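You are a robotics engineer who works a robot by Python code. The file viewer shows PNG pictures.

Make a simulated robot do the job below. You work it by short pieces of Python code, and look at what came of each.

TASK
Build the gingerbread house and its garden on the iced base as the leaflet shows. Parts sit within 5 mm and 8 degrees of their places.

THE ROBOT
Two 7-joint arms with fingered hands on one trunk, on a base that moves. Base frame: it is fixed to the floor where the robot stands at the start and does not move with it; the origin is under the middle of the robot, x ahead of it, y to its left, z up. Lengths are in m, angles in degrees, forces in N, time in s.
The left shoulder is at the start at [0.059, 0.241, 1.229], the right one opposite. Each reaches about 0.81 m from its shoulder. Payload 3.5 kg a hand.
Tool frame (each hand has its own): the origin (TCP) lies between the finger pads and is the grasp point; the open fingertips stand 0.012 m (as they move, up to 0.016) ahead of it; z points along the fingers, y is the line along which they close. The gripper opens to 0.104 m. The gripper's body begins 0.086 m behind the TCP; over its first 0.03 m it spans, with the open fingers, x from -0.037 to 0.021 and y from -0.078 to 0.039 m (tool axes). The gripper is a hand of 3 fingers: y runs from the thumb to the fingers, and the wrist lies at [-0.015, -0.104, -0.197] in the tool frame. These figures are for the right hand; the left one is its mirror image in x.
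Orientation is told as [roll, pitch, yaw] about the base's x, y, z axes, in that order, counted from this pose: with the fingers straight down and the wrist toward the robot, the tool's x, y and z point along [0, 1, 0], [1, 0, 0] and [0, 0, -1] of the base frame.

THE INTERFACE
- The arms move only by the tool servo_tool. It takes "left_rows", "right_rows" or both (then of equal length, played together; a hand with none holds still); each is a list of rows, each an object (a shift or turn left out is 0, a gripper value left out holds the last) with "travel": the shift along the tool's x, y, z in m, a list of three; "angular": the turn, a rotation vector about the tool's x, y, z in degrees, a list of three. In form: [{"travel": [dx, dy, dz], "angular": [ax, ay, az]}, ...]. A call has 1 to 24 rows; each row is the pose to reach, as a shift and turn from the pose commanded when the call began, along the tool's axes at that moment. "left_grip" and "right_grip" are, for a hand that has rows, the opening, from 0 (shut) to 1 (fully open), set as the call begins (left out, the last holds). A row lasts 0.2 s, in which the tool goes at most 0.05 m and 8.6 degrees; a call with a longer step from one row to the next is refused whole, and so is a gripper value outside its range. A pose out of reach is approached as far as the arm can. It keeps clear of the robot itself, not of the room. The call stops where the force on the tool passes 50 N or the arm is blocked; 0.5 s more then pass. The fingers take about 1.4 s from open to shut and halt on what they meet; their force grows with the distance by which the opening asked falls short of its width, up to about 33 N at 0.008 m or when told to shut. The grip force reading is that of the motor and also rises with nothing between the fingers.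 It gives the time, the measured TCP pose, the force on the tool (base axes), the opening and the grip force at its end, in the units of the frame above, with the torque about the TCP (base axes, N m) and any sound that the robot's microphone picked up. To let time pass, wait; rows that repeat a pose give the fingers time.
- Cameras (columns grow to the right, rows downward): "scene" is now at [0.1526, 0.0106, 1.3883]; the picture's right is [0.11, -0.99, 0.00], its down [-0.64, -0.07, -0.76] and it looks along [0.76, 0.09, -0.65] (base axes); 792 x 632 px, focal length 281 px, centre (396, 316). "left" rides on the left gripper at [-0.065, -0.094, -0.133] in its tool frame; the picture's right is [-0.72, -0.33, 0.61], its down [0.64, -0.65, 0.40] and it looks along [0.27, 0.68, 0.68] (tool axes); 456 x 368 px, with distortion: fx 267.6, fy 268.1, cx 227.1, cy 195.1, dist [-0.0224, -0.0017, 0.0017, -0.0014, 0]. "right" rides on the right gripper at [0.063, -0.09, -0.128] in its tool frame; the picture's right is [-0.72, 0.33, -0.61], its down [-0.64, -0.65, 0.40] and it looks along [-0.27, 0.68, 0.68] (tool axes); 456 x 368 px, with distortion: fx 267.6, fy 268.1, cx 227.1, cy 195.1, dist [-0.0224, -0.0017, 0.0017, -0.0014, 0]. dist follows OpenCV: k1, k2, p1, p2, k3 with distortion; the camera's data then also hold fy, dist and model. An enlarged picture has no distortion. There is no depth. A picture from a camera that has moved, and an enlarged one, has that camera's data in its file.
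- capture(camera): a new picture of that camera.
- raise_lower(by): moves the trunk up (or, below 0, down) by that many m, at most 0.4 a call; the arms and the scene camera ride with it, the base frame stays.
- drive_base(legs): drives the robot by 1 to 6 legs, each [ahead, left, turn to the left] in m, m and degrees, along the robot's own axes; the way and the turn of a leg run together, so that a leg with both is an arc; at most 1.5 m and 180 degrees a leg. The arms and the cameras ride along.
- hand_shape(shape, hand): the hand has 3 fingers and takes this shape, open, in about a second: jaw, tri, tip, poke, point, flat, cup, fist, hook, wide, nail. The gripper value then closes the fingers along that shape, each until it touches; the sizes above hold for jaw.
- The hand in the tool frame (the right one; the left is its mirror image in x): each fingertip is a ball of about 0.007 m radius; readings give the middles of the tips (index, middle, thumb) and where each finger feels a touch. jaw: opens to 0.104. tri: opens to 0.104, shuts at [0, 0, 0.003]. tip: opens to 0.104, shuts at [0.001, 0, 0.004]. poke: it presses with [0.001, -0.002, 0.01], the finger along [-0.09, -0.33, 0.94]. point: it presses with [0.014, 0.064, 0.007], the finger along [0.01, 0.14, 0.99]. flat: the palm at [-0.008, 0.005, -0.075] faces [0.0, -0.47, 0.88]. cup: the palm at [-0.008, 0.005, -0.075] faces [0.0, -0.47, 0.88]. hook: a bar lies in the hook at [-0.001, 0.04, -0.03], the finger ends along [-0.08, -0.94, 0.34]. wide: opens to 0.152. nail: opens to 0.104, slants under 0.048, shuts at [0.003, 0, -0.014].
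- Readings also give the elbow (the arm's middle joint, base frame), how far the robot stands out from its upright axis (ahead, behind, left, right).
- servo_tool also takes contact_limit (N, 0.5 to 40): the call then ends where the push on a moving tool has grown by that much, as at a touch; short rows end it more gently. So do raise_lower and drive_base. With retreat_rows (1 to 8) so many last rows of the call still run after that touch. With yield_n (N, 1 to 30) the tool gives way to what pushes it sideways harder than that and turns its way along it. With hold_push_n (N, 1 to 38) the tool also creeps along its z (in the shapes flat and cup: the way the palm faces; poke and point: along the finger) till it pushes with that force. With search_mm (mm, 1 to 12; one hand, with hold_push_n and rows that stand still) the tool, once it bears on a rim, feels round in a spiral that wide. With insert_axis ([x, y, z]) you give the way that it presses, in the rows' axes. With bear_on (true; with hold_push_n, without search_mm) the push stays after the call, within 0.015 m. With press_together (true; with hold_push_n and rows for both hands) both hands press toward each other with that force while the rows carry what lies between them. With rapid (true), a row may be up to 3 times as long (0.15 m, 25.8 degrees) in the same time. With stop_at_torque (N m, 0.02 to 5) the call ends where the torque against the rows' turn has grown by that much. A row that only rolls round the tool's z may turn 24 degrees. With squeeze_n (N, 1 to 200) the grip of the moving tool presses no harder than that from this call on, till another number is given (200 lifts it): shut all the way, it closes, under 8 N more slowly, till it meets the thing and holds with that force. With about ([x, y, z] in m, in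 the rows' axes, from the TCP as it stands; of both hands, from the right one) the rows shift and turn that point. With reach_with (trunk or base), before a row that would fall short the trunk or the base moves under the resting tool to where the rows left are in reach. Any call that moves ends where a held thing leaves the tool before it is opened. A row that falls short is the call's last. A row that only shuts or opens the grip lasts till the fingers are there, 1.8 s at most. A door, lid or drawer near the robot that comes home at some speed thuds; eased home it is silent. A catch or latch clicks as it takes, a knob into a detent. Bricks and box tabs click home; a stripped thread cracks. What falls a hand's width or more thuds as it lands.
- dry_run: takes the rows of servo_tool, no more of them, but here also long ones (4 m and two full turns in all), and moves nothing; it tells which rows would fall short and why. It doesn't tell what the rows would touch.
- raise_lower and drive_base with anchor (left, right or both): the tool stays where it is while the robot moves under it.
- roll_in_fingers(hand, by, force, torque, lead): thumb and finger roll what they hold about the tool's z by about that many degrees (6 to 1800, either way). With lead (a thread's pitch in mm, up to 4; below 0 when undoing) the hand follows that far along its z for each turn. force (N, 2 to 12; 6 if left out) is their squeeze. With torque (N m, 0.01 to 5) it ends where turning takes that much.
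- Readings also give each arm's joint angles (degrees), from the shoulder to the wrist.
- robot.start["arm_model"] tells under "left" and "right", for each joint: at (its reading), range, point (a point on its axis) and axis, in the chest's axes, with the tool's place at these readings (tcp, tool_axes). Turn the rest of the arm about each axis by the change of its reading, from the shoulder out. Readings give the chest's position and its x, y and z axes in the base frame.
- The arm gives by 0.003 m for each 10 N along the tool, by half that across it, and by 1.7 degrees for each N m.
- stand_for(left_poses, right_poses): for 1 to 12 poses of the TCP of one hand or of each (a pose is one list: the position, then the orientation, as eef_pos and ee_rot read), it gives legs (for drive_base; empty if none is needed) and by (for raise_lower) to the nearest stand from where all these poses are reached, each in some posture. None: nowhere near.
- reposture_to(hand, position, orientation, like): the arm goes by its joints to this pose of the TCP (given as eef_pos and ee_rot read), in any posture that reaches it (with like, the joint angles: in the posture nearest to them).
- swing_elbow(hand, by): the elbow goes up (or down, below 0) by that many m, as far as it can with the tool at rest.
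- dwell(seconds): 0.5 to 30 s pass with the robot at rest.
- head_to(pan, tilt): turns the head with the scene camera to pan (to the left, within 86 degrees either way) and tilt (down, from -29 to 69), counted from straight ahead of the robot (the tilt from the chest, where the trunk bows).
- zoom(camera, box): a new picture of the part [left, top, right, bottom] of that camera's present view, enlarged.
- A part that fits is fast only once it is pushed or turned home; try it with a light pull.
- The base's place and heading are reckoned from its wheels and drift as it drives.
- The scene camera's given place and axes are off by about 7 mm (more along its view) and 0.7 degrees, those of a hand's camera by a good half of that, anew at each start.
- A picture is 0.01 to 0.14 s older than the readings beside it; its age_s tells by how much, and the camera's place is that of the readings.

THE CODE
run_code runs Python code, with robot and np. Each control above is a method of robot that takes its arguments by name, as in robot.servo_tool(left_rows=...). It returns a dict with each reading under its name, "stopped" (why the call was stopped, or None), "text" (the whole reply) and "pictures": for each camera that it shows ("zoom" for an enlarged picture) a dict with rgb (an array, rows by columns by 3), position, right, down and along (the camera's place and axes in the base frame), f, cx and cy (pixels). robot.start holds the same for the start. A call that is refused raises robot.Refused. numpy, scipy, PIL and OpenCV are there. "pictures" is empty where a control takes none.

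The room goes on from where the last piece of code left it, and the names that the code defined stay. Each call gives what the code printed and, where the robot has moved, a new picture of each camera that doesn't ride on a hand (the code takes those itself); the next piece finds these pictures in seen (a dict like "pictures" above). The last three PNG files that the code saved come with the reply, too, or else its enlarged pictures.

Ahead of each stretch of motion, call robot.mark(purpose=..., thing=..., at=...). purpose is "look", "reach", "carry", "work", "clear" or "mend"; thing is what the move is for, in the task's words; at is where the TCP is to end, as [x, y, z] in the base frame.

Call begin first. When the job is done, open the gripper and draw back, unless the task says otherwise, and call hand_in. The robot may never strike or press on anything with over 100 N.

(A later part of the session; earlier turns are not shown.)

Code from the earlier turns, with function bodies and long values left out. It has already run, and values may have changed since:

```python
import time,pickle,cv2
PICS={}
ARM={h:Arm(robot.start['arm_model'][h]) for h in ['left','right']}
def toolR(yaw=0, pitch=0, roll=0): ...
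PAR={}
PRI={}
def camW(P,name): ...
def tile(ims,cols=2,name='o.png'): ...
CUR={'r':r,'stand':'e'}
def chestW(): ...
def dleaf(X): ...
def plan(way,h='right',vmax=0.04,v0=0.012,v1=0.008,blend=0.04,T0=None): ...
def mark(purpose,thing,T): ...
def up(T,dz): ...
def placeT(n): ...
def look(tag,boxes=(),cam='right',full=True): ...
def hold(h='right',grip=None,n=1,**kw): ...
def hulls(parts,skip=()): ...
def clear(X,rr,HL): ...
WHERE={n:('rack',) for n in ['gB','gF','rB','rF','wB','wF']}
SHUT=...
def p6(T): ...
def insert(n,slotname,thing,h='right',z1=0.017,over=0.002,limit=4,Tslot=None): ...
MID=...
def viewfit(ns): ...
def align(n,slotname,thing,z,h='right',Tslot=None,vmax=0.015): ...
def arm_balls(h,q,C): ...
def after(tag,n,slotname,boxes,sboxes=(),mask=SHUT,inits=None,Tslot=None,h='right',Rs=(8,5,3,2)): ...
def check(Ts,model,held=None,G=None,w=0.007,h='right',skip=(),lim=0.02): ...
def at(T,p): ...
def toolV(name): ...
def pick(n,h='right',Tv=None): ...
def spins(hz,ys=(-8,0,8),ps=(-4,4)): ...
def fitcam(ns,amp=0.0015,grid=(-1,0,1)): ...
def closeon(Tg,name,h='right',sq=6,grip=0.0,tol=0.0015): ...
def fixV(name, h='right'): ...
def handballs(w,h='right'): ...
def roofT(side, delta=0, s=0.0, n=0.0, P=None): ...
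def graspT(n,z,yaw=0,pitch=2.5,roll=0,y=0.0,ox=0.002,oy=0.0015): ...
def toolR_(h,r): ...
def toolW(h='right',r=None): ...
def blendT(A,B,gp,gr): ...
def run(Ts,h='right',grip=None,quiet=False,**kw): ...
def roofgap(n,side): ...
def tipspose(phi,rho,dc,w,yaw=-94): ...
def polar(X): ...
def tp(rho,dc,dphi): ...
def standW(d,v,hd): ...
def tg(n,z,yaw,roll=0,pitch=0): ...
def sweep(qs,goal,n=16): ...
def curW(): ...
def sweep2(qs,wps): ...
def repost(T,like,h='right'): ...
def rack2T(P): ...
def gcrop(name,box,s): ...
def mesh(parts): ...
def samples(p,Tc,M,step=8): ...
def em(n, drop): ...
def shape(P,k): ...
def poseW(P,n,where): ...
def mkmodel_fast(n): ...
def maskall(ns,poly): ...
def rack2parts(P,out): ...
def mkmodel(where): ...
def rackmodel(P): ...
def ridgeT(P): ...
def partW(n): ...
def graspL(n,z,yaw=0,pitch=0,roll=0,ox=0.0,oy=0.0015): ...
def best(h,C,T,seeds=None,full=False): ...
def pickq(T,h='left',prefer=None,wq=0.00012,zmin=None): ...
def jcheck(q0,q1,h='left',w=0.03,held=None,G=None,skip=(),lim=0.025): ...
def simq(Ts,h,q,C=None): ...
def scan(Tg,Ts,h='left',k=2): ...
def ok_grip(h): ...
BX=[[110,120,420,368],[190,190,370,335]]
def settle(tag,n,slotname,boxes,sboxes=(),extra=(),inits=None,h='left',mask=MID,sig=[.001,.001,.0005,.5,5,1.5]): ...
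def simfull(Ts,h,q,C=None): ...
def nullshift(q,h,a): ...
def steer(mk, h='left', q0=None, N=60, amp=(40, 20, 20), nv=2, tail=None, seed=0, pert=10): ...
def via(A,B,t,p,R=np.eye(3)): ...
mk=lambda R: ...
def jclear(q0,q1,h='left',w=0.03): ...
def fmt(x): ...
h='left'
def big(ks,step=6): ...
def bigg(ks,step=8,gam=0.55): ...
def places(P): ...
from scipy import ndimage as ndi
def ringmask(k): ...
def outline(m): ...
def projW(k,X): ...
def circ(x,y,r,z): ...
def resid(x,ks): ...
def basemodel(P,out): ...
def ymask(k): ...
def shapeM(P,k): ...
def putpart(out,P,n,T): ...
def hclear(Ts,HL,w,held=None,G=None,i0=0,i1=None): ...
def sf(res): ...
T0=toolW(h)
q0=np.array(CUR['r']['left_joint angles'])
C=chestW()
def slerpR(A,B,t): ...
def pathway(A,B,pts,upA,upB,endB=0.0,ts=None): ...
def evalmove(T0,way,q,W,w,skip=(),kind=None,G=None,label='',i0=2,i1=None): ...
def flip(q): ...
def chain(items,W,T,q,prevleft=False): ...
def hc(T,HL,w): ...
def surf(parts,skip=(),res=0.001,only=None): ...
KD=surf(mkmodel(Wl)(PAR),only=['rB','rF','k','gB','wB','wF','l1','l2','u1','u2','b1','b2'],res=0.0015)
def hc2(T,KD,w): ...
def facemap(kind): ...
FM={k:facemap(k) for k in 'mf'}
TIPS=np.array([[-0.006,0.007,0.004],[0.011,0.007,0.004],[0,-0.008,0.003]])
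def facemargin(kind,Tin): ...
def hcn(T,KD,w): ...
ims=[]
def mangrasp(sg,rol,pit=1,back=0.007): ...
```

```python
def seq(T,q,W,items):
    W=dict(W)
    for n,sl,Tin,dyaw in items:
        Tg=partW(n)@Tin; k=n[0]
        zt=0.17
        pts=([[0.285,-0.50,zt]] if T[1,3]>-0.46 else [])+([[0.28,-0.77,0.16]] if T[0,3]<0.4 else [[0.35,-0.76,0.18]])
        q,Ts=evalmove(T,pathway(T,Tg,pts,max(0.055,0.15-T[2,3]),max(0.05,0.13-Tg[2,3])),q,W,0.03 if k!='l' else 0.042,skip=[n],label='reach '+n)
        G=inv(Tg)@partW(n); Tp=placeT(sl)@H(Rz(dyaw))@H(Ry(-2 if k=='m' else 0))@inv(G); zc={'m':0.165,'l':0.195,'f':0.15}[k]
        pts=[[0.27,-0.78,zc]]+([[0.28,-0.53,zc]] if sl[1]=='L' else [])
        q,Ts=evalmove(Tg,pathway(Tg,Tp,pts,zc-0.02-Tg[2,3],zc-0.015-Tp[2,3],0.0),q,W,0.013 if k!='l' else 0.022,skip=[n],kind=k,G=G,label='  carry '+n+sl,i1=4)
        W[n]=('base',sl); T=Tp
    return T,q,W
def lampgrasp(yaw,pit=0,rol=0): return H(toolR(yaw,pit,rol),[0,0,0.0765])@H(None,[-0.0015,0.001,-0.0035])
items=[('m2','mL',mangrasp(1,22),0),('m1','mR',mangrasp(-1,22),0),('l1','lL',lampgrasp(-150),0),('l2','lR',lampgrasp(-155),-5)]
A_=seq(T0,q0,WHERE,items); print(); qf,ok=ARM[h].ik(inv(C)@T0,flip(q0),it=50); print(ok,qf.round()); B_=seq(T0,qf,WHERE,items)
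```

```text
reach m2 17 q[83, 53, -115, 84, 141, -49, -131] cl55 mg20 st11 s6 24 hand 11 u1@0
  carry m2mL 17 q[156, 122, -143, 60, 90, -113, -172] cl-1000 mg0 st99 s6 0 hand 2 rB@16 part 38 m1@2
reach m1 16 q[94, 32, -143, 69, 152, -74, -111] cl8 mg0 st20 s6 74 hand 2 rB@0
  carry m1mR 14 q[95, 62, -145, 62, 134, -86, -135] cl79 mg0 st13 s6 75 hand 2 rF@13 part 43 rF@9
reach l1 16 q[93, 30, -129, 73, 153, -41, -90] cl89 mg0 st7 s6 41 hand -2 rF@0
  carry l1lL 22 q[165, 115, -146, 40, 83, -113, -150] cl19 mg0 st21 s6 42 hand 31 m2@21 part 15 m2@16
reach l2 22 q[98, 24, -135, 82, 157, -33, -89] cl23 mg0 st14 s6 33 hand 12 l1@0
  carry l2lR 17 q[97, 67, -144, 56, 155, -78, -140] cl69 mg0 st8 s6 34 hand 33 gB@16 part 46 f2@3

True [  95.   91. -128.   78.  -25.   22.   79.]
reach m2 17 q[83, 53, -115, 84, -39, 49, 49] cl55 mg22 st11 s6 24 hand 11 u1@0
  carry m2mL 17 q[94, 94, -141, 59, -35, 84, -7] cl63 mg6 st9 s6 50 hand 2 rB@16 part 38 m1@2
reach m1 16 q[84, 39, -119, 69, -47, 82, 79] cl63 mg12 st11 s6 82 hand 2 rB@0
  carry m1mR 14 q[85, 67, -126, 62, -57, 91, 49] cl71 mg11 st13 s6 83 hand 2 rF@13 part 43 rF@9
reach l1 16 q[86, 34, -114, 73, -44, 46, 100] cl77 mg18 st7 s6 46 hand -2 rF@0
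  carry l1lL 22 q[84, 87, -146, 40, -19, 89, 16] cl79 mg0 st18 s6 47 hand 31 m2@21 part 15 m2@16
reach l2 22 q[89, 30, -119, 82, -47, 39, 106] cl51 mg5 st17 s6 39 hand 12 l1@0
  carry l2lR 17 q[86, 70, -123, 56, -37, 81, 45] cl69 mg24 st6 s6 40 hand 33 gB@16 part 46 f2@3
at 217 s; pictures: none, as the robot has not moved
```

```python
n='m2'; Tin=mangrasp(1,22); Tg=partW(n)@Tin
HL=hulls(mkmodel(WHERE)(PAR))
def jpath(qa,qb,w=0.03,N=21,verbose=True):
    out=[]
    for t in np.linspace(0,1,N):
        q=qa+(qb-qa)*t; T=C@ARM[h].fk(q)[0]; pts_,rr,P=arm_balls(h,q,C); hp,hr=handballs(w,h); X=ap(T,hp); c=clear(X,hr,HL)
        out.append((min((dleaf(pts_)-rr).min(),(dleaf(X)-hr).min()),c[0],0.57-(X[:,0]+hr).max(),(X[:,2]-hr).min()))
        if verbose and round(t*(N-1))%2==0: print('%.1f'%t,T[:3,3].round(3),'leaf %.3f parts %.3f wall %.3f zmin %.3f'%out[-1])
    return np.array(out).min(0)
Ta=up(T0,0.075); qa=simfull(plan([Ta],h=h),h,q0,C)[0]; print(qa.round())
for dz in (0.10,):
    Tb=up(Tg,dz); qb,ok=ARM[h].ik(inv(C)@Tb,np.array([90,58,-118,90,-45,55,50.]),it=100); print(ok,qb.round())
    print(jpath(qa,qb))
```

```text
[  96.   99. -112.   85.  123.  -33.  -73.]
True [  97.   59. -116.   95.  -42.   55.   61.]
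0.0 [ 0.441 -0.627  0.188] leaf 0.122 parts 0.053 wall 0.111 zmin 0.176
0.1 [ 0.47  -0.655  0.196] leaf 0.124 parts 0.104 wall 0.080 zmin 0.184
0.2 [ 0.489 -0.699  0.217] leaf 0.127 parts 9.000 wall 0.063 zmin 0.206
0.3 [ 0.488 -0.755  0.245] leaf 0.130 parts 9.000 wall 0.067 zmin 0.233
0.4 [ 0.462 -0.816  0.272] leaf 0.133 parts 9.000 wall 0.093 zmin 0.251
0.5 [ 0.411 -0.872  0.291] leaf 0.134 parts 9.000 wall 0.139 zmin 0.253
0.6 [ 0.343 -0.913  0.295] leaf 0.117 parts 9.000 wall 0.201 zmin 0.253
0.7 [ 0.269 -0.93   0.282] leaf 0.098 parts 9.000 wall 0.233 zmin 0.252
0.8 [ 0.203 -0.924  0.255] leaf 0.082 parts 9.000 wall 0.265 zmin 0.241
0.9 [ 0.158 -0.898  0.219] leaf 0.071 parts 9.000 wall 0.291 zmin 0.207
1.0 [ 0.142 -0.861  0.183] leaf 0.068 parts 9.000 wall 0.297 zmin 0.171
[0.0675 0.0533 0.0619 0.1705]
at 217 s; pictures: none, as the robot has not moved
```

```python
Ta=at(T0,[0.405,-0.69,0.19]); Ts=plan([up(T0,0.065),Ta],h=h,v1=0.02,blend=0.03); res=simfull(Ts,h,q0,C); qa=res[0]; print(sf(res),hclear(Ts,HL,0.03))
Tb=up(Tg,0.075); 
rs,_=best(h,C,Tb,seeds=[[90,58,-118,90,-45,55,50.]],full=True)
for x in sorted(rs,key=lambda x:x[4][2]): print(x[4].round(),np.round(x[1:4],3))
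```

```text
q[92, 95, -108, 95, 103, -28, -48] cl103 mg19 st13 s6 24 hand 11 u1@0
[ 112.   48. -145.   93.  -17.   46.   41.] [0.066 0.145 1.982]
[ 108.   51. -138.   93.  -24.   47.   46.] [0.066 0.15  8.544]
[ 104.   54. -131.   93.  -30.   49.   50.] [ 0.066  0.154 15.648]
[  99.   56. -124.   93.  -36.   51.   55.] [ 0.066  0.157 23.246]
[  94.   58. -116.   93.  -42.   53.   58.] [ 0.066  0.159 31.25 ]
[  88.   59. -107.   93.  -47.   56.   61.] [ 0.066  0.161 39.544]
[ 82.  60. -99.  93. -51.  58.  64.] [ 0.066  0.162 48.044]
[ 76.  60. -90.  93. -55.  61.  66.] [ 0.066  0.162 51.45 ]
[ 70.  60. -82.  93. -59.  64.  68.] [ 0.066  0.161 50.938]
[ 63.  59. -73.  93. -63.  67.  70.] [ 0.066  0.16  47.866]
[ 57.  58. -64.  93. -67.  70.  72.] [ 0.052  0.158 44.523]
[ 52.  56. -56.  93. -71.  74.  73.] [ 0.035  0.155 40.834]
[ 46.  53. -47.  93. -75.  78.  75.] [ 0.016  0.151 36.726]
[ 41.  50. -39.  93. -79.  83.  76.] [-0.004  0.145 32.143]
[ 37.  46. -31.  93. -84.  88.  76.] [-0.026  0.138 27.073]
at 217 s; pictures: none, as the robot has not moved
```

```python
qb,ok=ARM[h].ik(inv(C)@Tb,np.array([91,58.5,-112,93,-44,54,60.]),it=100); print(ok,qb.round()); m_=jpath(qa,qb,verbose=False); print(m_)
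assert m_[0]>0.04 and m_[1]>0.03 and m_[2]>0.05
mark('reach','gingerbread man',Tg); r=run(Ts,h)
r=repost(Tb,qb,h)
Ts=plan([Tg],h=h,vmax=0.03); q=np.array(CUR['r']['left_joint angles']); res=simfull(Ts,h,q,chestW()); print(sf(res),hclear(Ts,hulls(mkmodel(WHERE)(PAR)),0.03))
assert res[1]>0.03 and np.abs(p6(inv(Tb)@toolW(h))[:3]).max()<4
r=run(Ts,h)
ns=look('ca',BX,cam='left',full=False); maskall(ns,MID); ns+=look('cas',[[432,320,548,412]],cam='scene',full=False)
fitcam(ns); print('tool vs target',p6(inv(Tg)@toolV('ca_0'))); viewfit(ns)
```

```text
True [  91.   58. -112.   93.  -44.   55.   60.]
[0.0661 0.0659 0.1173 0.1455]
t 218.0 stop: None | pos [ 0.403  -0.6895  0.1911] eul [ 19.5  -4.  -90.5] F [0.5 0.9 0.2] M [ 0.03 -0.02  0.03] w 0.0276 gf 0.0 | q [  90.   95. -106.   96.  102.  -26.  -47.] elbow [ 0.194 -0.361  0.468] leaf 0.100
    left joints allow a turn about the tool's z of: [150.0, 0.0]
t 221.6 stop: None | pos [ 0.1426 -0.8611  0.1583] eul [ 22.   -1.  178.5] F [ 0.1 -0.3 -0.3] M [-0.03 -0.02 -0.02] w 0.0274 gf 0.0 | q [  90.   58. -110.   92.  -45.   55.   60.] elbow [ 0.238 -0.547  0.454] leaf 0.068
q[80, 53, -110, 84, -42, 50, 51] cl53 mg36 st3 s6 50 hand 11 m2@2
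t 222.9 stop: None | pos [ 0.142  -0.8607  0.0826] eul [ 22.1  -1.1 178.4] F [-0.2 -0.8 -0.7] M [-0.01 -0.01 -0.01] w 0.0274 gf 0.0 | q [  79.   53. -110.   84.  -43.   50.   51.] elbow [ 0.23  -0.566  0.415] leaf 0.052
    left joints allow a turn about the tool's z of: [190.0, -220.0]
j_ca_left [167, 166, 166, 163] [ 1.2 -0.8 -0.8] [-0.    0.02  0.06]
j_cas_scene [383] [-0. -0. -0.] [ 0.    0.06 -0.06]
tool vs target [-2.16  0.35  0.83 -0.02  0.22  0.4 ]
at 223 s; pictures: scene, o.png
```

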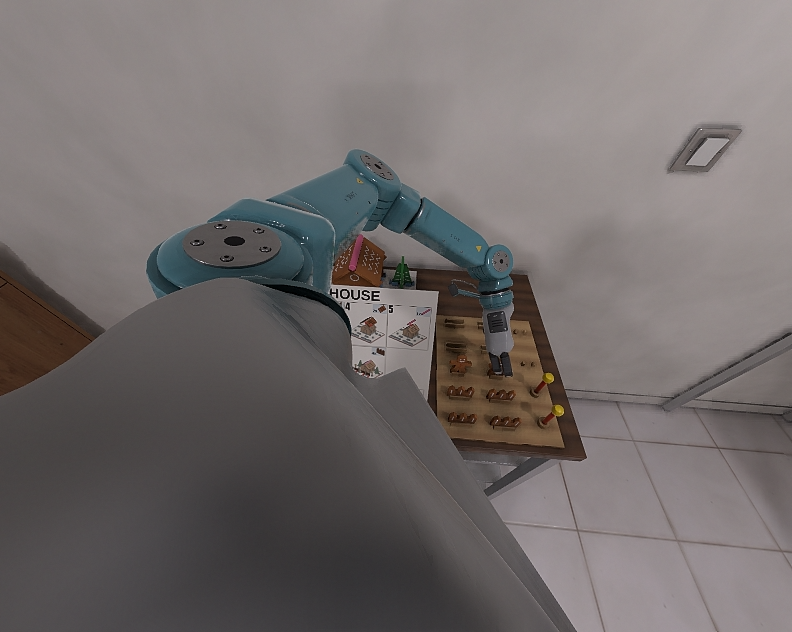

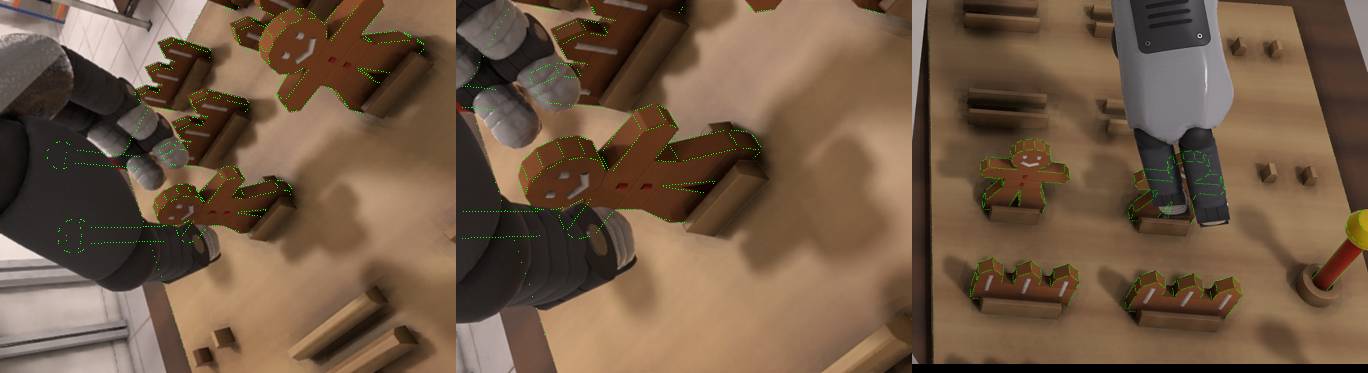

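```python
mark('reach','gingerbread man',Tg)
Tv=closeon(Tg,'ca_0',h=h,sq=6,tol=0.0008); G=pick(n,h,Tv); print(p6(G), ok_grip(h))
T0=toolW(h); q0=np.array(CUR['r']['left_joint angles']); C=chestW()
Tsl=placeT('mL')@H(Ry(-2)); Tp=Tsl@inv(G)
way=[up(T0,0.07),at(T0,[0.265,-0.78,0.17]),at(Tp,[0.285,-0.53,0.165]),H(None,[-0.004,0,0.065])@Tp,H(None,[-0.003,0,0.024])@Tp]
Ts=plan(way,h=h,v0=0.008); res=simfull(Ts,h,q0,C); print(len(Ts),sf(res))
check(Ts,mkmodel(WHERE),held=shape(PAR,'m'),G=G,h=h,skip=[n],lim=0.03)
print([ '%.1f'%(hcn(T,KD,0.005)[0]*1000) for T in Ts[-6:]])
```

```text
t 224.7 stop: None | pos [ 0.1432 -0.8619  0.0838] eul [ 22.1  -1.  178.4] F [-0.7  0.3  0. ] M [-0.03  0.   -0.03] w 0.0021 gf 5.5 | q [  79.   53. -109.   83.  -43.   51.   51.] elbow [ 0.23  -0.568  0.416] leaf 0.054
    left_touch: [[-0.0055, 0.0036, 0.0032], [0.0106, 0.003, 0.0039], [-0.0004, -0.0032, 0.0033]] | left joints allow a turn about the tool's z of: [190.0, -250.0]
[[-0.006, 0.0083, 0.0045], [0.0113, 0.0089, 0.004], [0.0002, -0.0093, 0.003]]
[ -20.6    -0.94   63.47 -114.52  114.93  -21.59] True
17 q[87, 99, -126, 64, -42, 87, -3] cl60 mg21 st7 s6 51
near: 0 p6hold | 1 p29hold | 13 h29rB | 14 h21rB | 15 h16rB p26smL | 16 h13rB p13smL
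['57.2', '38.1', '32.2', '30.5', '23.9', '19.4']
at 225 s; pictures: scene
```

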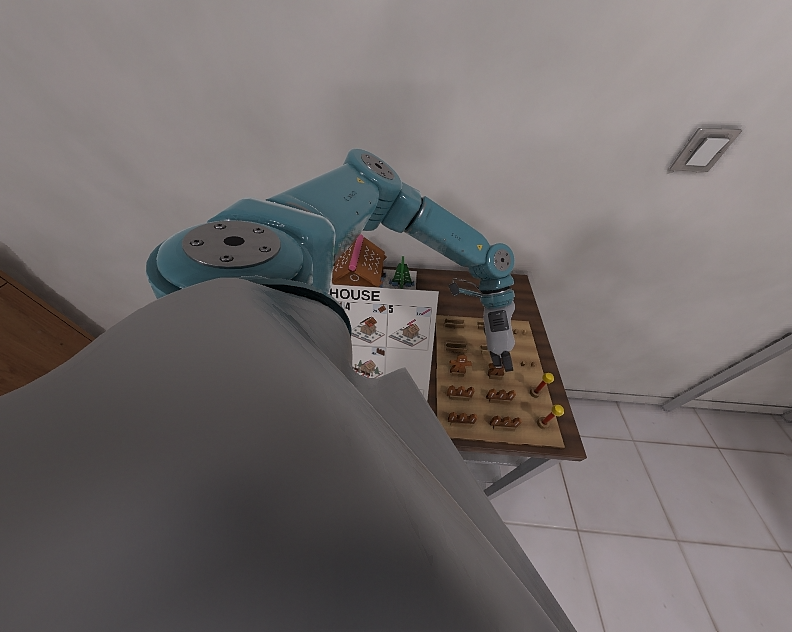

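```python
mark('carry','gingerbread man',Tp); r=run(Ts,h)
WHERE[n]=('hand',toolW(h)@G); PRI['h_'+n][1][:]=[.008,.005,.004,5,10,10]
print(ok_grip(h))
BXM=[[110,110,440,368],[200,190,390,343]]
ns=after('cb',n,'mL',BXM,(),mask=SHUT,inits=[np.zeros(6)]+spins(0.063,ys=(-5,0,5),ps=(-3,3)),h=h)
bigg(ns,gam=0.8,step=6)
```

```text
t 228.5 stop: None | pos [ 0.3058 -0.4374  0.1108] eul [ 22.2   1.1 178.5] F [0.7 0.1 0.2] M [ 0.   -0.02  0.01] w 0.0008 gf 6.0 | q [  81.   98. -122.   64.  -40.   86.   -4.] elbow [ 0.182 -0.344  0.462] leaf 0.114
    left_touch: [[-0.0059, 0.0033, 0.0041], [0.0114, 0.0039, 0.0041], [-0.0006, -0.0022, 0.0042]] | left joints allow a turn about the tool's z of: [300.0, -330.0]
True
j_cb_left [906, 892, 829, 607] [ 1.  -1.8 -1.3] [ 0.16  0.03 -0.01]
starts [138, 138, 138, 138, 136]
{'cb_0': '808:0.32', 'cb_1': '753:0.38'}
h_m2 [-1.8 -1.8 -2. ] [-2.3  0.8  3.1]; 
part in slot frame [-5.71 -1.94 22.06 -2.36 -1.1   3.14]
at 229 s; pictures: scene, o.png
```

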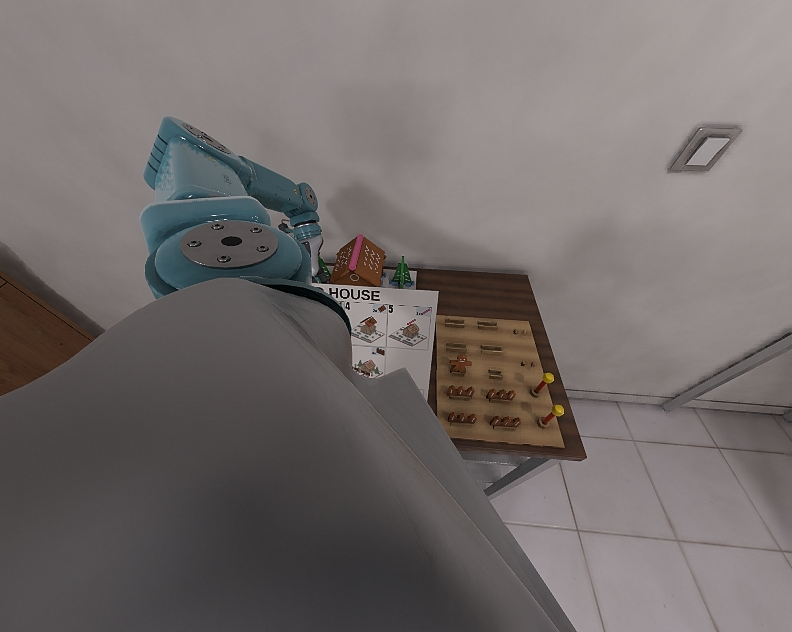

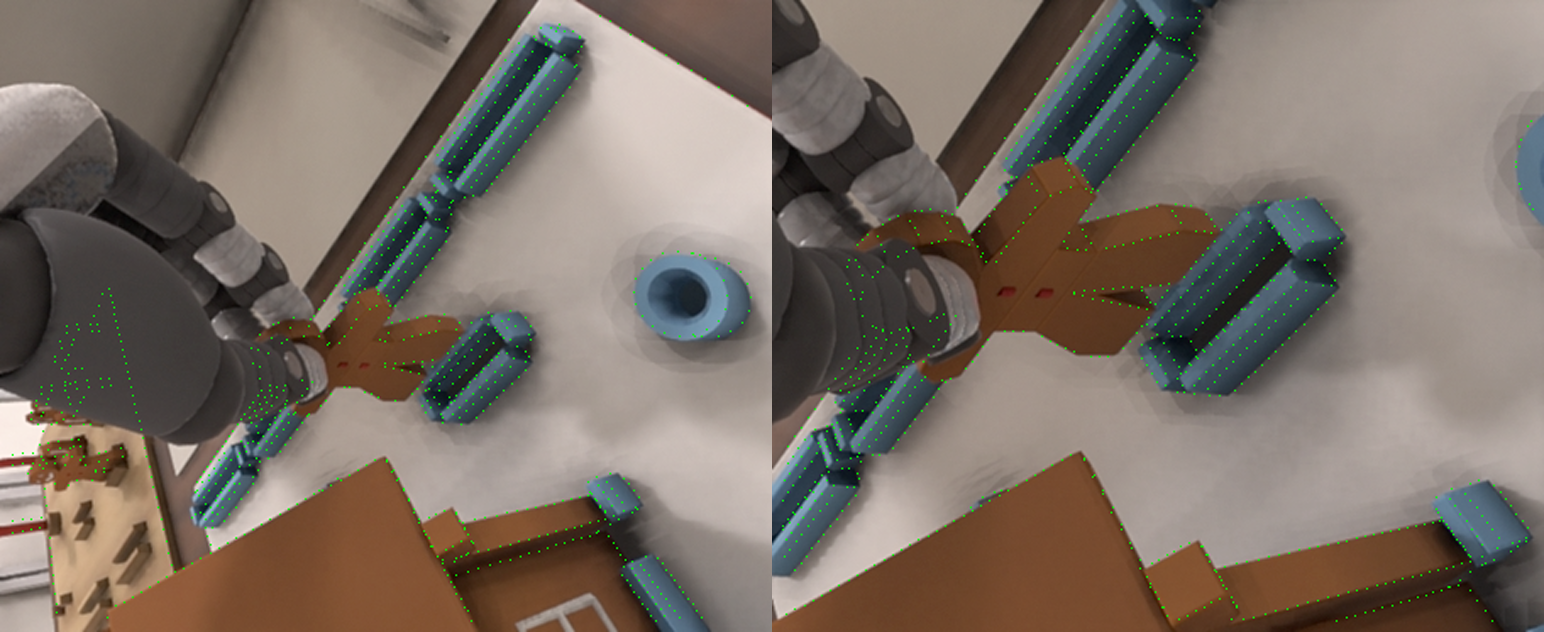

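```python
Tv=toolV('cb_0'); print('true tool - reading',p6(inv(toolW(h))@Tv)); print('head centre in tool',(ap(inv(Tv)@partW(n),[0,0,0.061])*1000).round(1), CUR['r']['left_fingertips'])
Gv=inv(Tv)@partW(n)
for lean in (1,2,2.5):
    Tpv=placeT('mL')@H(Ry(-lean))@inv(Gv); print(lean,['%.1f/%.1f'%(hcn(up(Tpv,dz),KD,0.005)[0]*1000,hcn(up(Tpv,dz),KD,0.013)[0]*1000) for dz in (0.02,0.01,0.0)])
```

```text
true tool - reading [-2.58  0.94 -1.19 -0.21 -0.01 -0.04]
head centre in tool [ 3.7 -0.1  9.9] [[-0.0054, 0.0093, 0.0036], [0.0113, 0.0089, 0.004], [0.0002, -0.0093, 0.003]]
1 ['15.0/11.8', '11.4/8.5', '7.4/4.9']
2 ['16.3/13.1', '12.8/9.9', '8.9/6.4']
2.5 ['16.9/13.8', '13.5/10.6', '9.7/7.2']
at 229 s; pictures: none, as the robot has not moved
```

```python
Tsl=placeT('mL')@H(Ry(-1.5))
r=align(n,'mL','gingerbread man',0.0155,h=h,Tslot=Tsl)
ns=after('cc',n,'mL',BXM,(),mask=SHUT,h=h,Rs=(5,3,2))
Tv=toolV('cc_0'); print('head centre in tool',(ap(inv(Tv)@partW(n),[0,0,0.061])*1000).round(1))
bigg(ns[1:],gam=0.8,step=6)
```

```text
sim rows 3 ok True leaf 0.115 self 0.195 margin 25 q [  80.   95. -122.   63.  -42.   86.   -4.] elbow [ 0.19  -0.355  0.459]
t 229.5 stop: None | pos [ 0.3109 -0.4386  0.1039] eul [ 19.8   1.4 175.4] F [0.3 0.6 0.2] M [ 0.04  0.   -0.03] w 0.0008 gf 6.0 | q [  80.   96. -122.   63.  -42.   86.   -3.] elbow [ 0.189 -0.353  0.46 ] leaf 0.116
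    left_touch: [[-0.0062, 0.0038, 0.004], [0.0111, 0.0032, 0.0036], [0.0002, -0.0029, 0.0041]] | left joints allow a turn about the tool's z of: [290.0, -330.0]
j_cc_left [891, 570, 566, 546] [ 1.4 -3.2 -1.8] [ 0.07 -0.05 -0.04]
starts [140]
{'cc_0': '812:0.31', 'cc_1': '664:0.42'}
h_m2 [-1.2 -2.  -1.1] [-2.6  0.8  3.5]; 
part in slot frame [ 0.24 -0.35 15.93 -0.24 -1.61  0.4 ]
head centre in tool [ 4.9 -0.5  9.2]
at 229 s; pictures: scene, o.png
```

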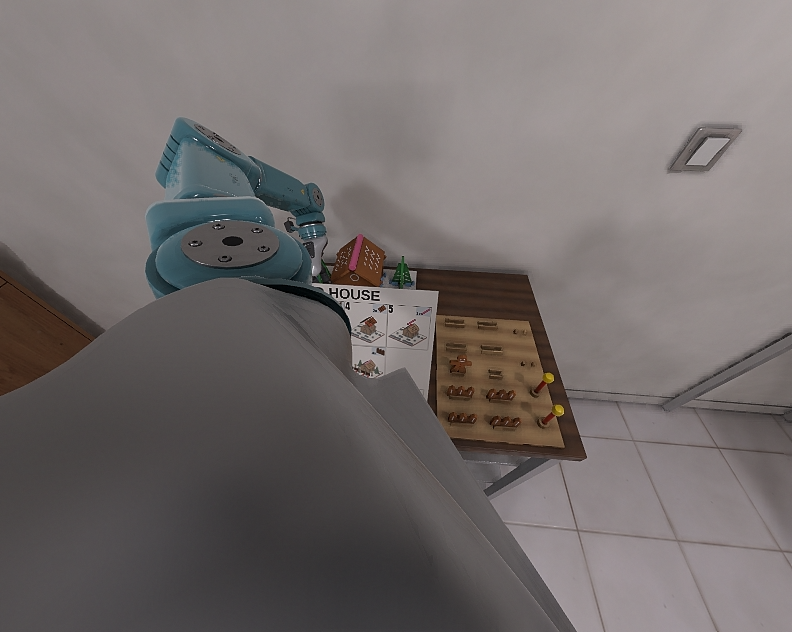

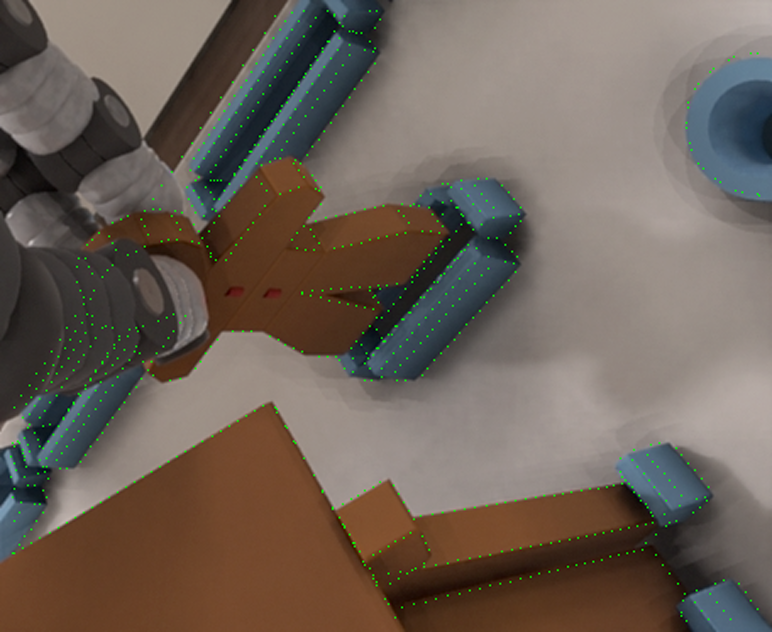

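```python
r=insert(n,'mL','gingerbread man',h=h,z1=0.012,over=0.001,limit=3,Tslot=Tsl)
ns=after('cd',n,'mL',BXM,(),mask=SHUT,h=h,Rs=(5,3,2))
bigg(ns[1:],gam=0.8,step=6)
```

```text
sim rows 4 ok True leaf 0.112 self 0.195 margin 21 q [  78.   92. -126.   60.  -38.   84.   -7.] elbow [ 0.197 -0.367  0.454]
t 230.7 stop: None | pos [ 0.3106 -0.4389  0.0875] eul [ 19.5   1.4 175.1] F [-0.3  0.7  1.8] M [ 0.01 -0.    0.  ] w 0.0008 gf 6.1 | q [  78.   93. -125.   61.  -38.   84.   -6.] elbow [ 0.196 -0.365  0.455] leaf 0.112
    left_touch: [[-0.0053, 0.0043, 0.0037], [0.0109, 0.0028, 0.0036], [-0.0003, -0.0028, 0.0034]] | left joints allow a turn about the tool's z of: [300.0, -170.0]
by arm: part in slot frame [-0.11 -0.35 -0.43 -0.02 -0.06  0.15]
j_cd_left [675, 480, 452, 412] [ 1.2 -2.2 -1.5] [ 0.06  0.08 -0.03]
starts [91]
{'cd_0': '627:0.31', 'cd_1': '505:0.39'}
h_m2 [-2.9 -3.9 -2.4] [-3.7  1.2  4.1]; 
part in slot frame [-1.84 -2.13 -1.92 -1.16 -1.14  0.75]
at 231 s; pictures: scene, o.png
```

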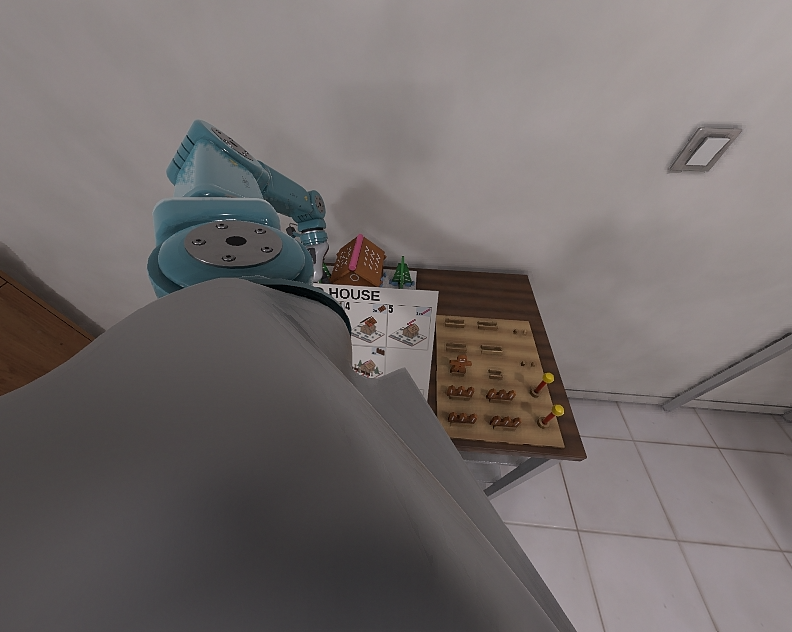

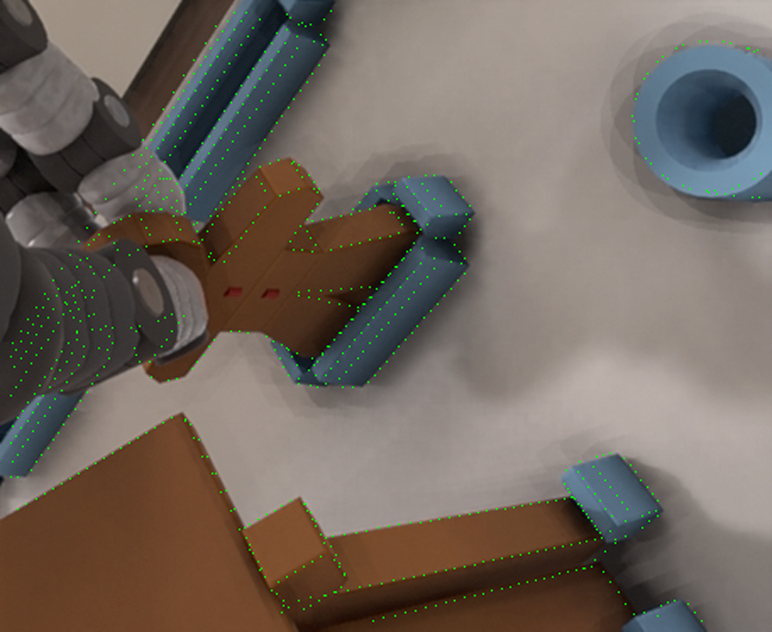

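```python
mark('clear','gingerbread man',toolW(h)); r=hold(h,grip=0.15)
ns=settle('ce',n,'mL',BXM,(),h=h,mask=SHUT); bigg(ns[1:],gam=0.8,step=6)
print('thumb-roof',hcn(toolV('ce_0'),KD,0.016))
```

```text
t 232.1 stop: None | pos [ 0.3106 -0.4389  0.0875] eul [ 19.5   1.4 175.1] F [-0.7 -0.4  0. ] M [ 0.04  0.01 -0.01] w 0.0136 gf 0.0 | q [  78.   93. -125.   61.  -38.   84.   -6.] elbow [ 0.196 -0.365  0.455] leaf 0.112
    left joints allow a turn about the tool's z of: [300.0, -170.0]
[[-0.0052, 0.0154, 0.004], [0.011, 0.0143, 0.0046], [-0.0002, -0.0166, 0.0033]]
j_ce_left [705, 408, 403, 386] [ 1.2 -2.5 -1.5] [ 0.03  0.09 -0.05]
starts [70, 70, 69]
{'ce_0': '619:0.31', 'ce_1': '474:0.42'}
q_m2 [-0.3  0.1 -0.1] [-0.   0.4  0.1]; 
thumb-roof (np.float64(0.004187064042407741), np.str_('rB'), np.int64(43))
at 232 s; pictures: scene, o.png
```

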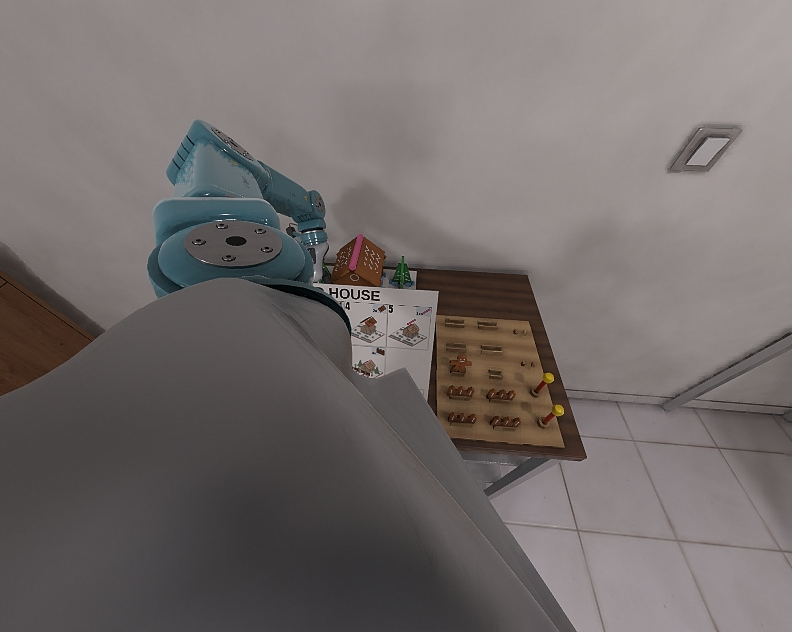

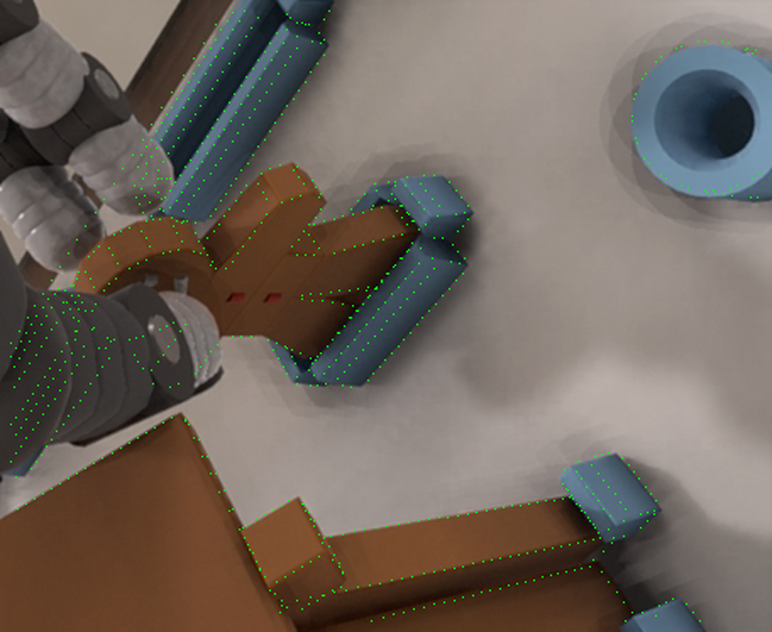

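```python
T0=toolW(h); q0=np.array(CUR['r']['left_joint angles']); C=chestW(); n='m1'
Tg=partW(n)@mangrasp(-1,22,back=0.006); Tc=Tg@H(None,[0.002,0.0005,-0.0005])
way=[up(T0,0.03),via(T0,Tc,0.15,[0.29,-0.48,0.16]),via(T0,Tc,0.8,[0.265,-0.775,0.16]),up(Tc,0.055),Tc]
Ts=plan(way,h=h,v0=0.008,blend=[0.012,0.04,0.04,0.03]); res=simfull(Ts,h,q0,C); print(len(Ts),sf(res))
check(Ts,mkmodel(WHERE),w=0.017,h=h,lim=0.02); print([ '%.1f'%(hcn(T,KD,0.017)[0]*1000) for T in Ts[:6]])
assert res[1]>0.035 and res[2]>5
mark('reach','gingerbread man',Tg); r=run(Ts,h)
ns=look('cf',BX,cam='left',full=False); maskall(ns,SHUT); ns+=look('cfs',[[432,320,548,412]],cam='scene',full=False)
fitcam(ns); print('tool vs target',p6(inv(Tg)@toolV('cf_0'))); viewfit(ns)
```

```text
16 q[77, 41, -107, 68, -55, 86, 82] cl52 mg16 st13 s6 86
near: 0 h5rB | 1 h10rB | 13 h20m1 | 14 h6m1 | 15 h4m1
['7.2', '15.2', '26.0', '32.1', '44.8', '64.2']
t 235.7 stop: None | pos [ 0.1427 -0.7769  0.0846] eul [-22.1  -0.9 178.6] F [ 0.1 -1.1 -0.2] M [-0.   -0.01  0.  ] w 0.0136 gf 0.1 | q [  76.   41. -104.   68.  -57.   88.   83.] elbow [ 0.209 -0.625  0.393] leaf 0.049
    left joints allow a turn about the tool's z of: [270.0, -70.0]
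j_cf_left [128, 127, 126, 119] [ 1.1 -0.7  0. ] [0.02 0.14 0.07]
j_cfs_scene [327] [-0.1  0.1  0.2] [ 0.01  0.08 -0.05]
tool vs target [-1.17  2.08 -0.42 -0.07 -0.46  0.19]
at 236 s; pictures: scene, o.png
```

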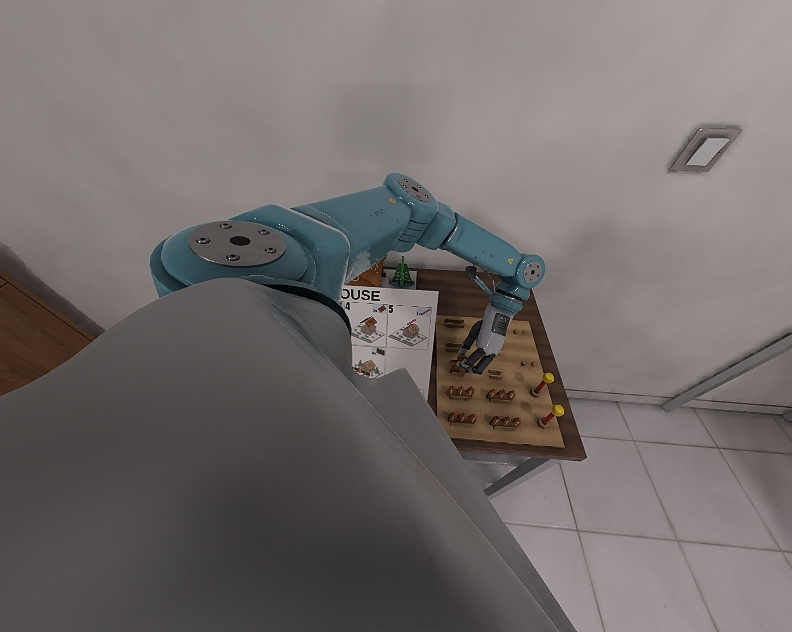

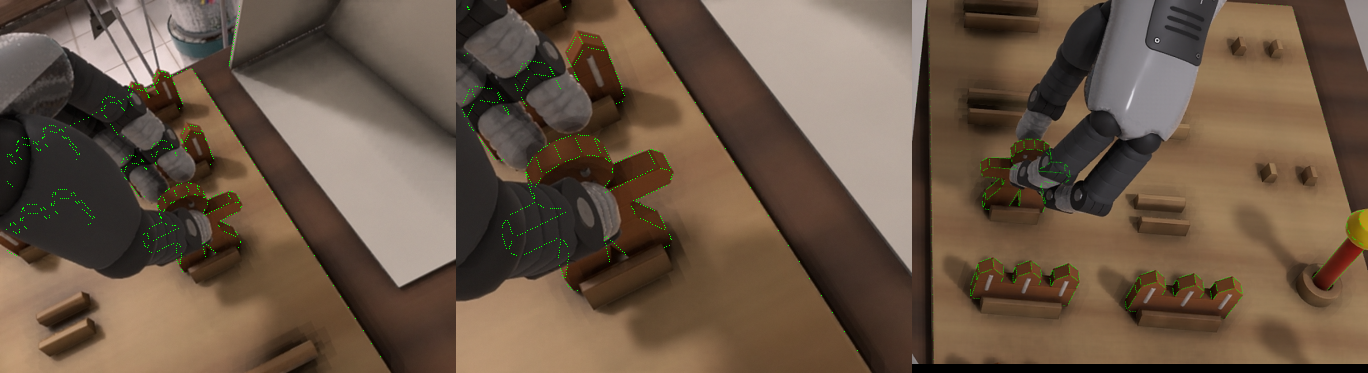

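```python
mark('reach','gingerbread man',Tg)
Tv=closeon(Tg,'cf_0',h=h,sq=6,tol=0.0008)
ns=look('cg',BX,cam='left',full=False); maskall(ns,SHUT); fitcam(ns); Tv=toolV('cg_0'); print('tool vs target',p6(inv(Tg)@Tv))
G=pick(n,h,Tv); print(p6(G), ok_grip(h))
T0=toolW(h); q0=np.array(CUR['r']['left_joint angles']); C=chestW()
Tsl=placeT('mR')@H(Ry(-2)); Tp=Tsl@inv(G)
way=[up(T0,0.045),at(T0,[0.265,-0.765,0.15]),at(Tp,[0.285,-0.60,0.145]),H(None,[-0.004,0,0.045])@Tp,H(None,[-0.002,0,0.021])@Tp]
Ts=plan(way,h=h,v0=0.008,blend=[0.025,0.04,0.04,0.02]); res=simfull(Ts,h,q0,C); print(len(Ts),sf(res))
check(Ts,mkmodel(WHERE),held=shape(PAR,'m'),G=G,h=h,skip=[n],lim=0.03)
print([ '%.1f'%(hcn(T,KD,0.005)[0]*1000) for T in Ts[-6:]])
```

```text
t 237.4 stop: None | pos [ 0.1446 -0.7774  0.0839] eul [-22.2  -0.9 178.6] F [-0.5  0.4 -0.1] M [ 0.03 -0.02  0.01] w 0.0 gf 6.1 | q [  76.   41. -104.   67.  -57.   88.   83.] elbow [ 0.208 -0.626  0.393] leaf 0.049
    left_touch: [[-0.0058, 0.0032, 0.0044], [0.0112, 0.0023, 0.0037], [0.0002, -0.0036, 0.0036]] | left joints allow a turn about the tool's z of: [270.0, -70.0]
[[-0.0057, 0.0079, 0.0046], [0.0102, 0.0079, 0.004], [0.0001, -0.0099, 0.0034]]
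j_cg_left [121, 119, 119, 119] [ 0.1 -1.2  1.2] [ 0.08 -0.01  0.02]
tool vs target [ 0.69  1.55 -0.18 -0.22 -0.31  0.13]
[  24.99   -2.92   62.58  115.24 -115.82  -24.04] True
12 q[78, 71, -109, 66, -65, 97, 54] cl58 mg10 st10 s6 88
near: 0 p5hold | 1 p29hold | 9 h27rF | 10 h15rF p23smR | 11 h10rF p10smR
['74.1', '51.4', '46.3', '39.9', '23.6', '17.7']
at 237 s; pictures: scene, 458_zoom.png, 459_zoom.png
```

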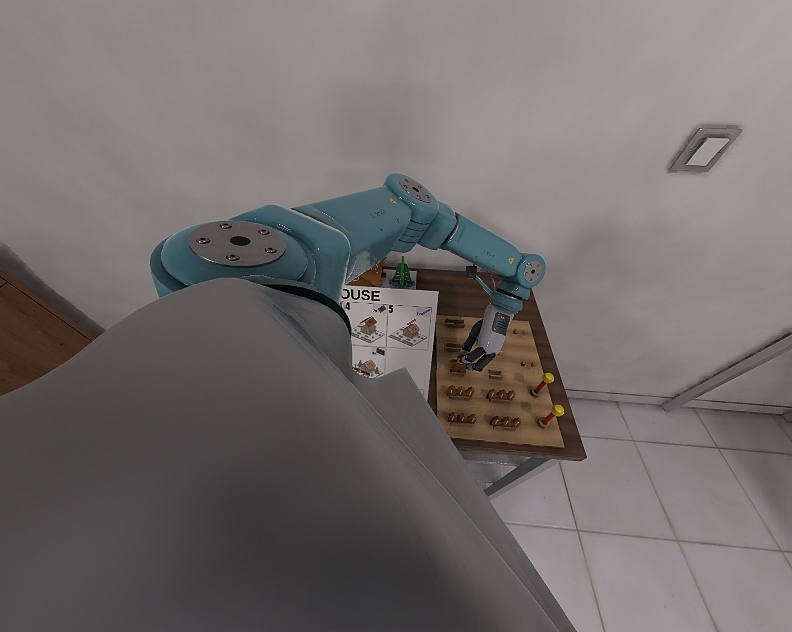

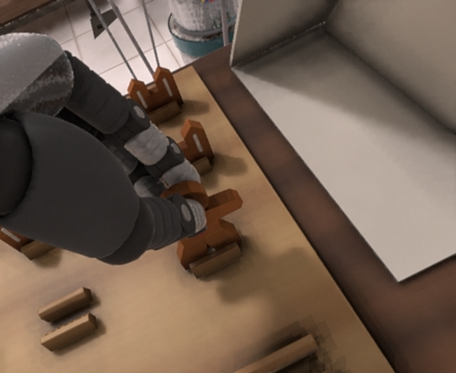

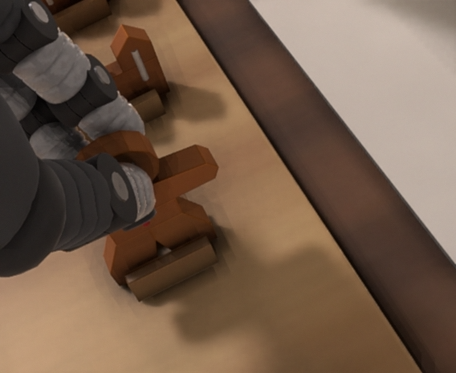

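```python
mark('carry','gingerbread man',Tp); r=run(Ts,h)
WHERE[n]=('hand',toolW(h)@G); PRI['h_'+n][1][:]=[.008,.005,.004,5,10,10]
print(ok_grip(h))
BXM=[[110,110,440,368],[200,200,380,345]]
ns=after('ch',n,'mR',BXM,(),mask=SHUT,inits=[np.zeros(6)]+spins(0.063,ys=(-5,0,5),ps=(-3,3)),h=h)
Tv=toolV('ch_0'); print('head centre in tool',(ap(inv(Tv)@partW(n),[0,0,0.061])*1000).round(1))
bigg(ns,gam=0.8,step=6)
```

```text
t 240.2 stop: None | pos [ 0.3041 -0.5536  0.1076] eul [-22.3   0.7 178.8] F [ 0.6  0.4 -0.3] M [0.02 0.04 0.01] w 0.0005 gf 6.5 | q [  77.   70. -108.   65.  -65.   97.   54.] elbow [ 0.233 -0.479  0.431] leaf 0.107
    left_touch: [[-0.0059, 0.0017, 0.0041], [0.0107, 0.0024, 0.0033], [0.0015, -0.0045, 0.0032]] | left joints allow a turn about the tool's z of: [240.0, -100.0]
True
j_ch_left [461, 458, 458, 455] [ 0.3 -0.3 -0.2] [-0.01  0.06 -0.09]
starts [83, 83, 83, 81, 80]
{'ch_0': '468:0.36', 'ch_1': '363:0.39'}
h_m1 [-1.6  2.2 -1.1] [ 1.8  0.9 -1.3]; 
part in slot frame [-3.34  1.64 19.02  1.8  -0.98 -1.32]
head centre in tool [ 2.  -0.6  7. ]
at 240 s; pictures: scene, o.png
```

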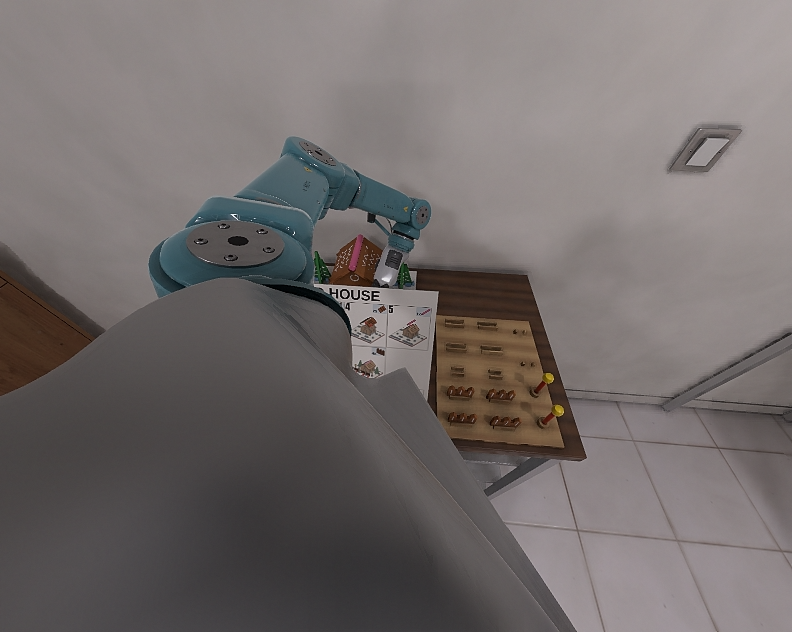

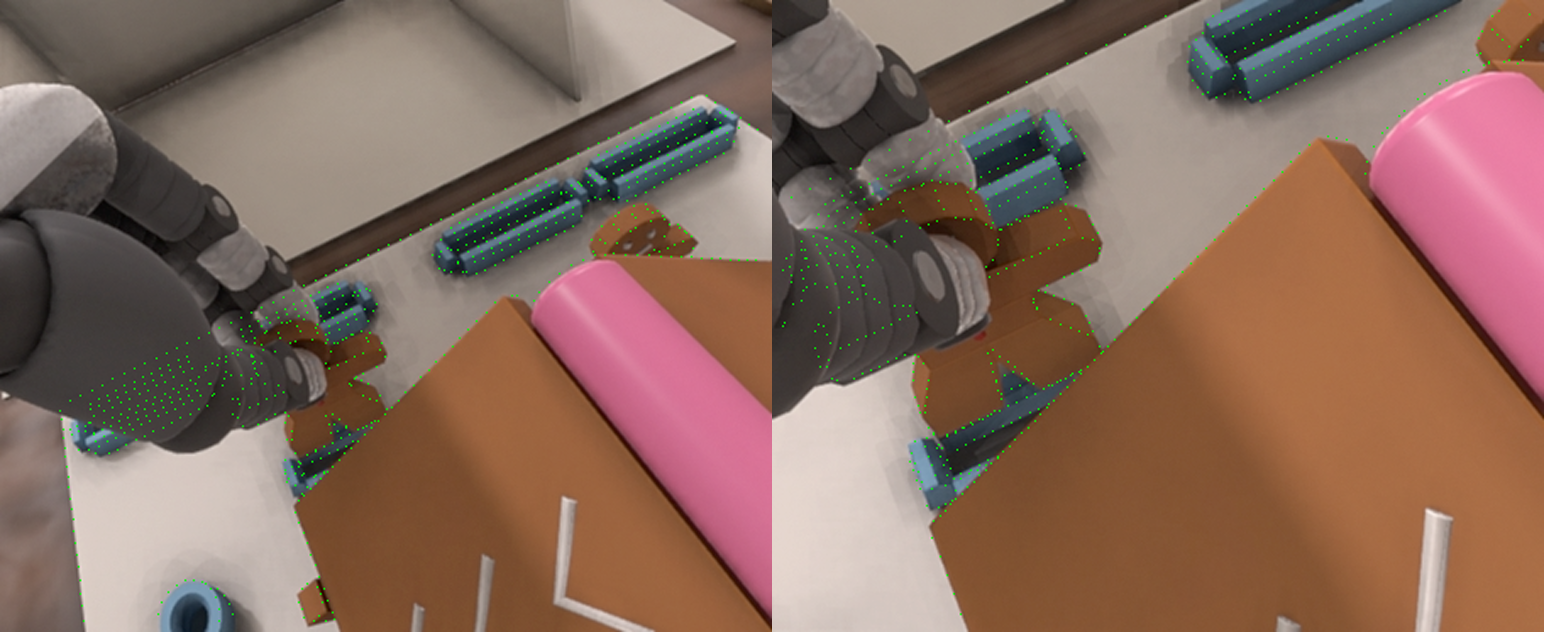

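```python
Gv=inv(Tv)@partW(n); Tsl=placeT('mR')@H(Ry(-2))
Tpv=Tsl@inv(Gv); print(['%.1f/%.1f'%(hcn(up(Tpv,dz),KD,0.005)[0]*1000,hcn(up(Tpv,dz),KD,0.015)[0]*1000) for dz in (0.02,0.01,0.0)])
r=align(n,'mR','gingerbread man',0.0145,h=h,Tslot=Tsl)
ns=after('ci',n,'mR',BXM,(),mask=SHUT,h=h,Rs=(5,3,2))
Tv=toolV('ci_0'); print('head centre in tool',(ap(inv(Tv)@partW(n),[0,0,0.061])*1000).round(1))
bigg(ns[1:],gam=0.8,step=6)
```

```text
['14.9/11.1', '11.2/8.2', '7.4/5.0']
sim rows 2 ok True leaf 0.107 self 0.179 margin 19 q [  76.   72. -108.   66.  -64.   94.   54.] elbow [ 0.232 -0.472  0.432]
t 240.8 stop: None | pos [ 0.3068 -0.5533  0.1028] eul [ -20.5    1.6 -179.9] F [0.2 0.2 0.7] M [-0.01  0.04  0.03] w 0.0005 gf 5.9 | q [  76.   71. -108.   65.  -64.   95.   54.] elbow [ 0.233 -0.473  0.432] leaf 0.107
    left_touch: [[-0.0065, 0.0022, 0.0038], [0.0114, 0.0034, 0.0039], [0.0013, -0.0048, 0.0032]] | left joints allow a turn about the tool's z of: [240.0, -100.0]
j_ci_left [434, 432, 431, 431] [ 0.7 -0.4 -0.9] [ 0.06  0.08 -0.11]
starts [71]
{'ci_0': '454:0.35', 'ci_1': '294:0.41'}
h_m1 [-1.9  2.6  0.2] [ 2.2  1.  -1.2]; 
part in slot frame [ 0.17  0.36 15.39  0.42 -1.89  0.18]
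head centre in tool [2.7 0.  6.2]
at 241 s; pictures: scene, o.png
```

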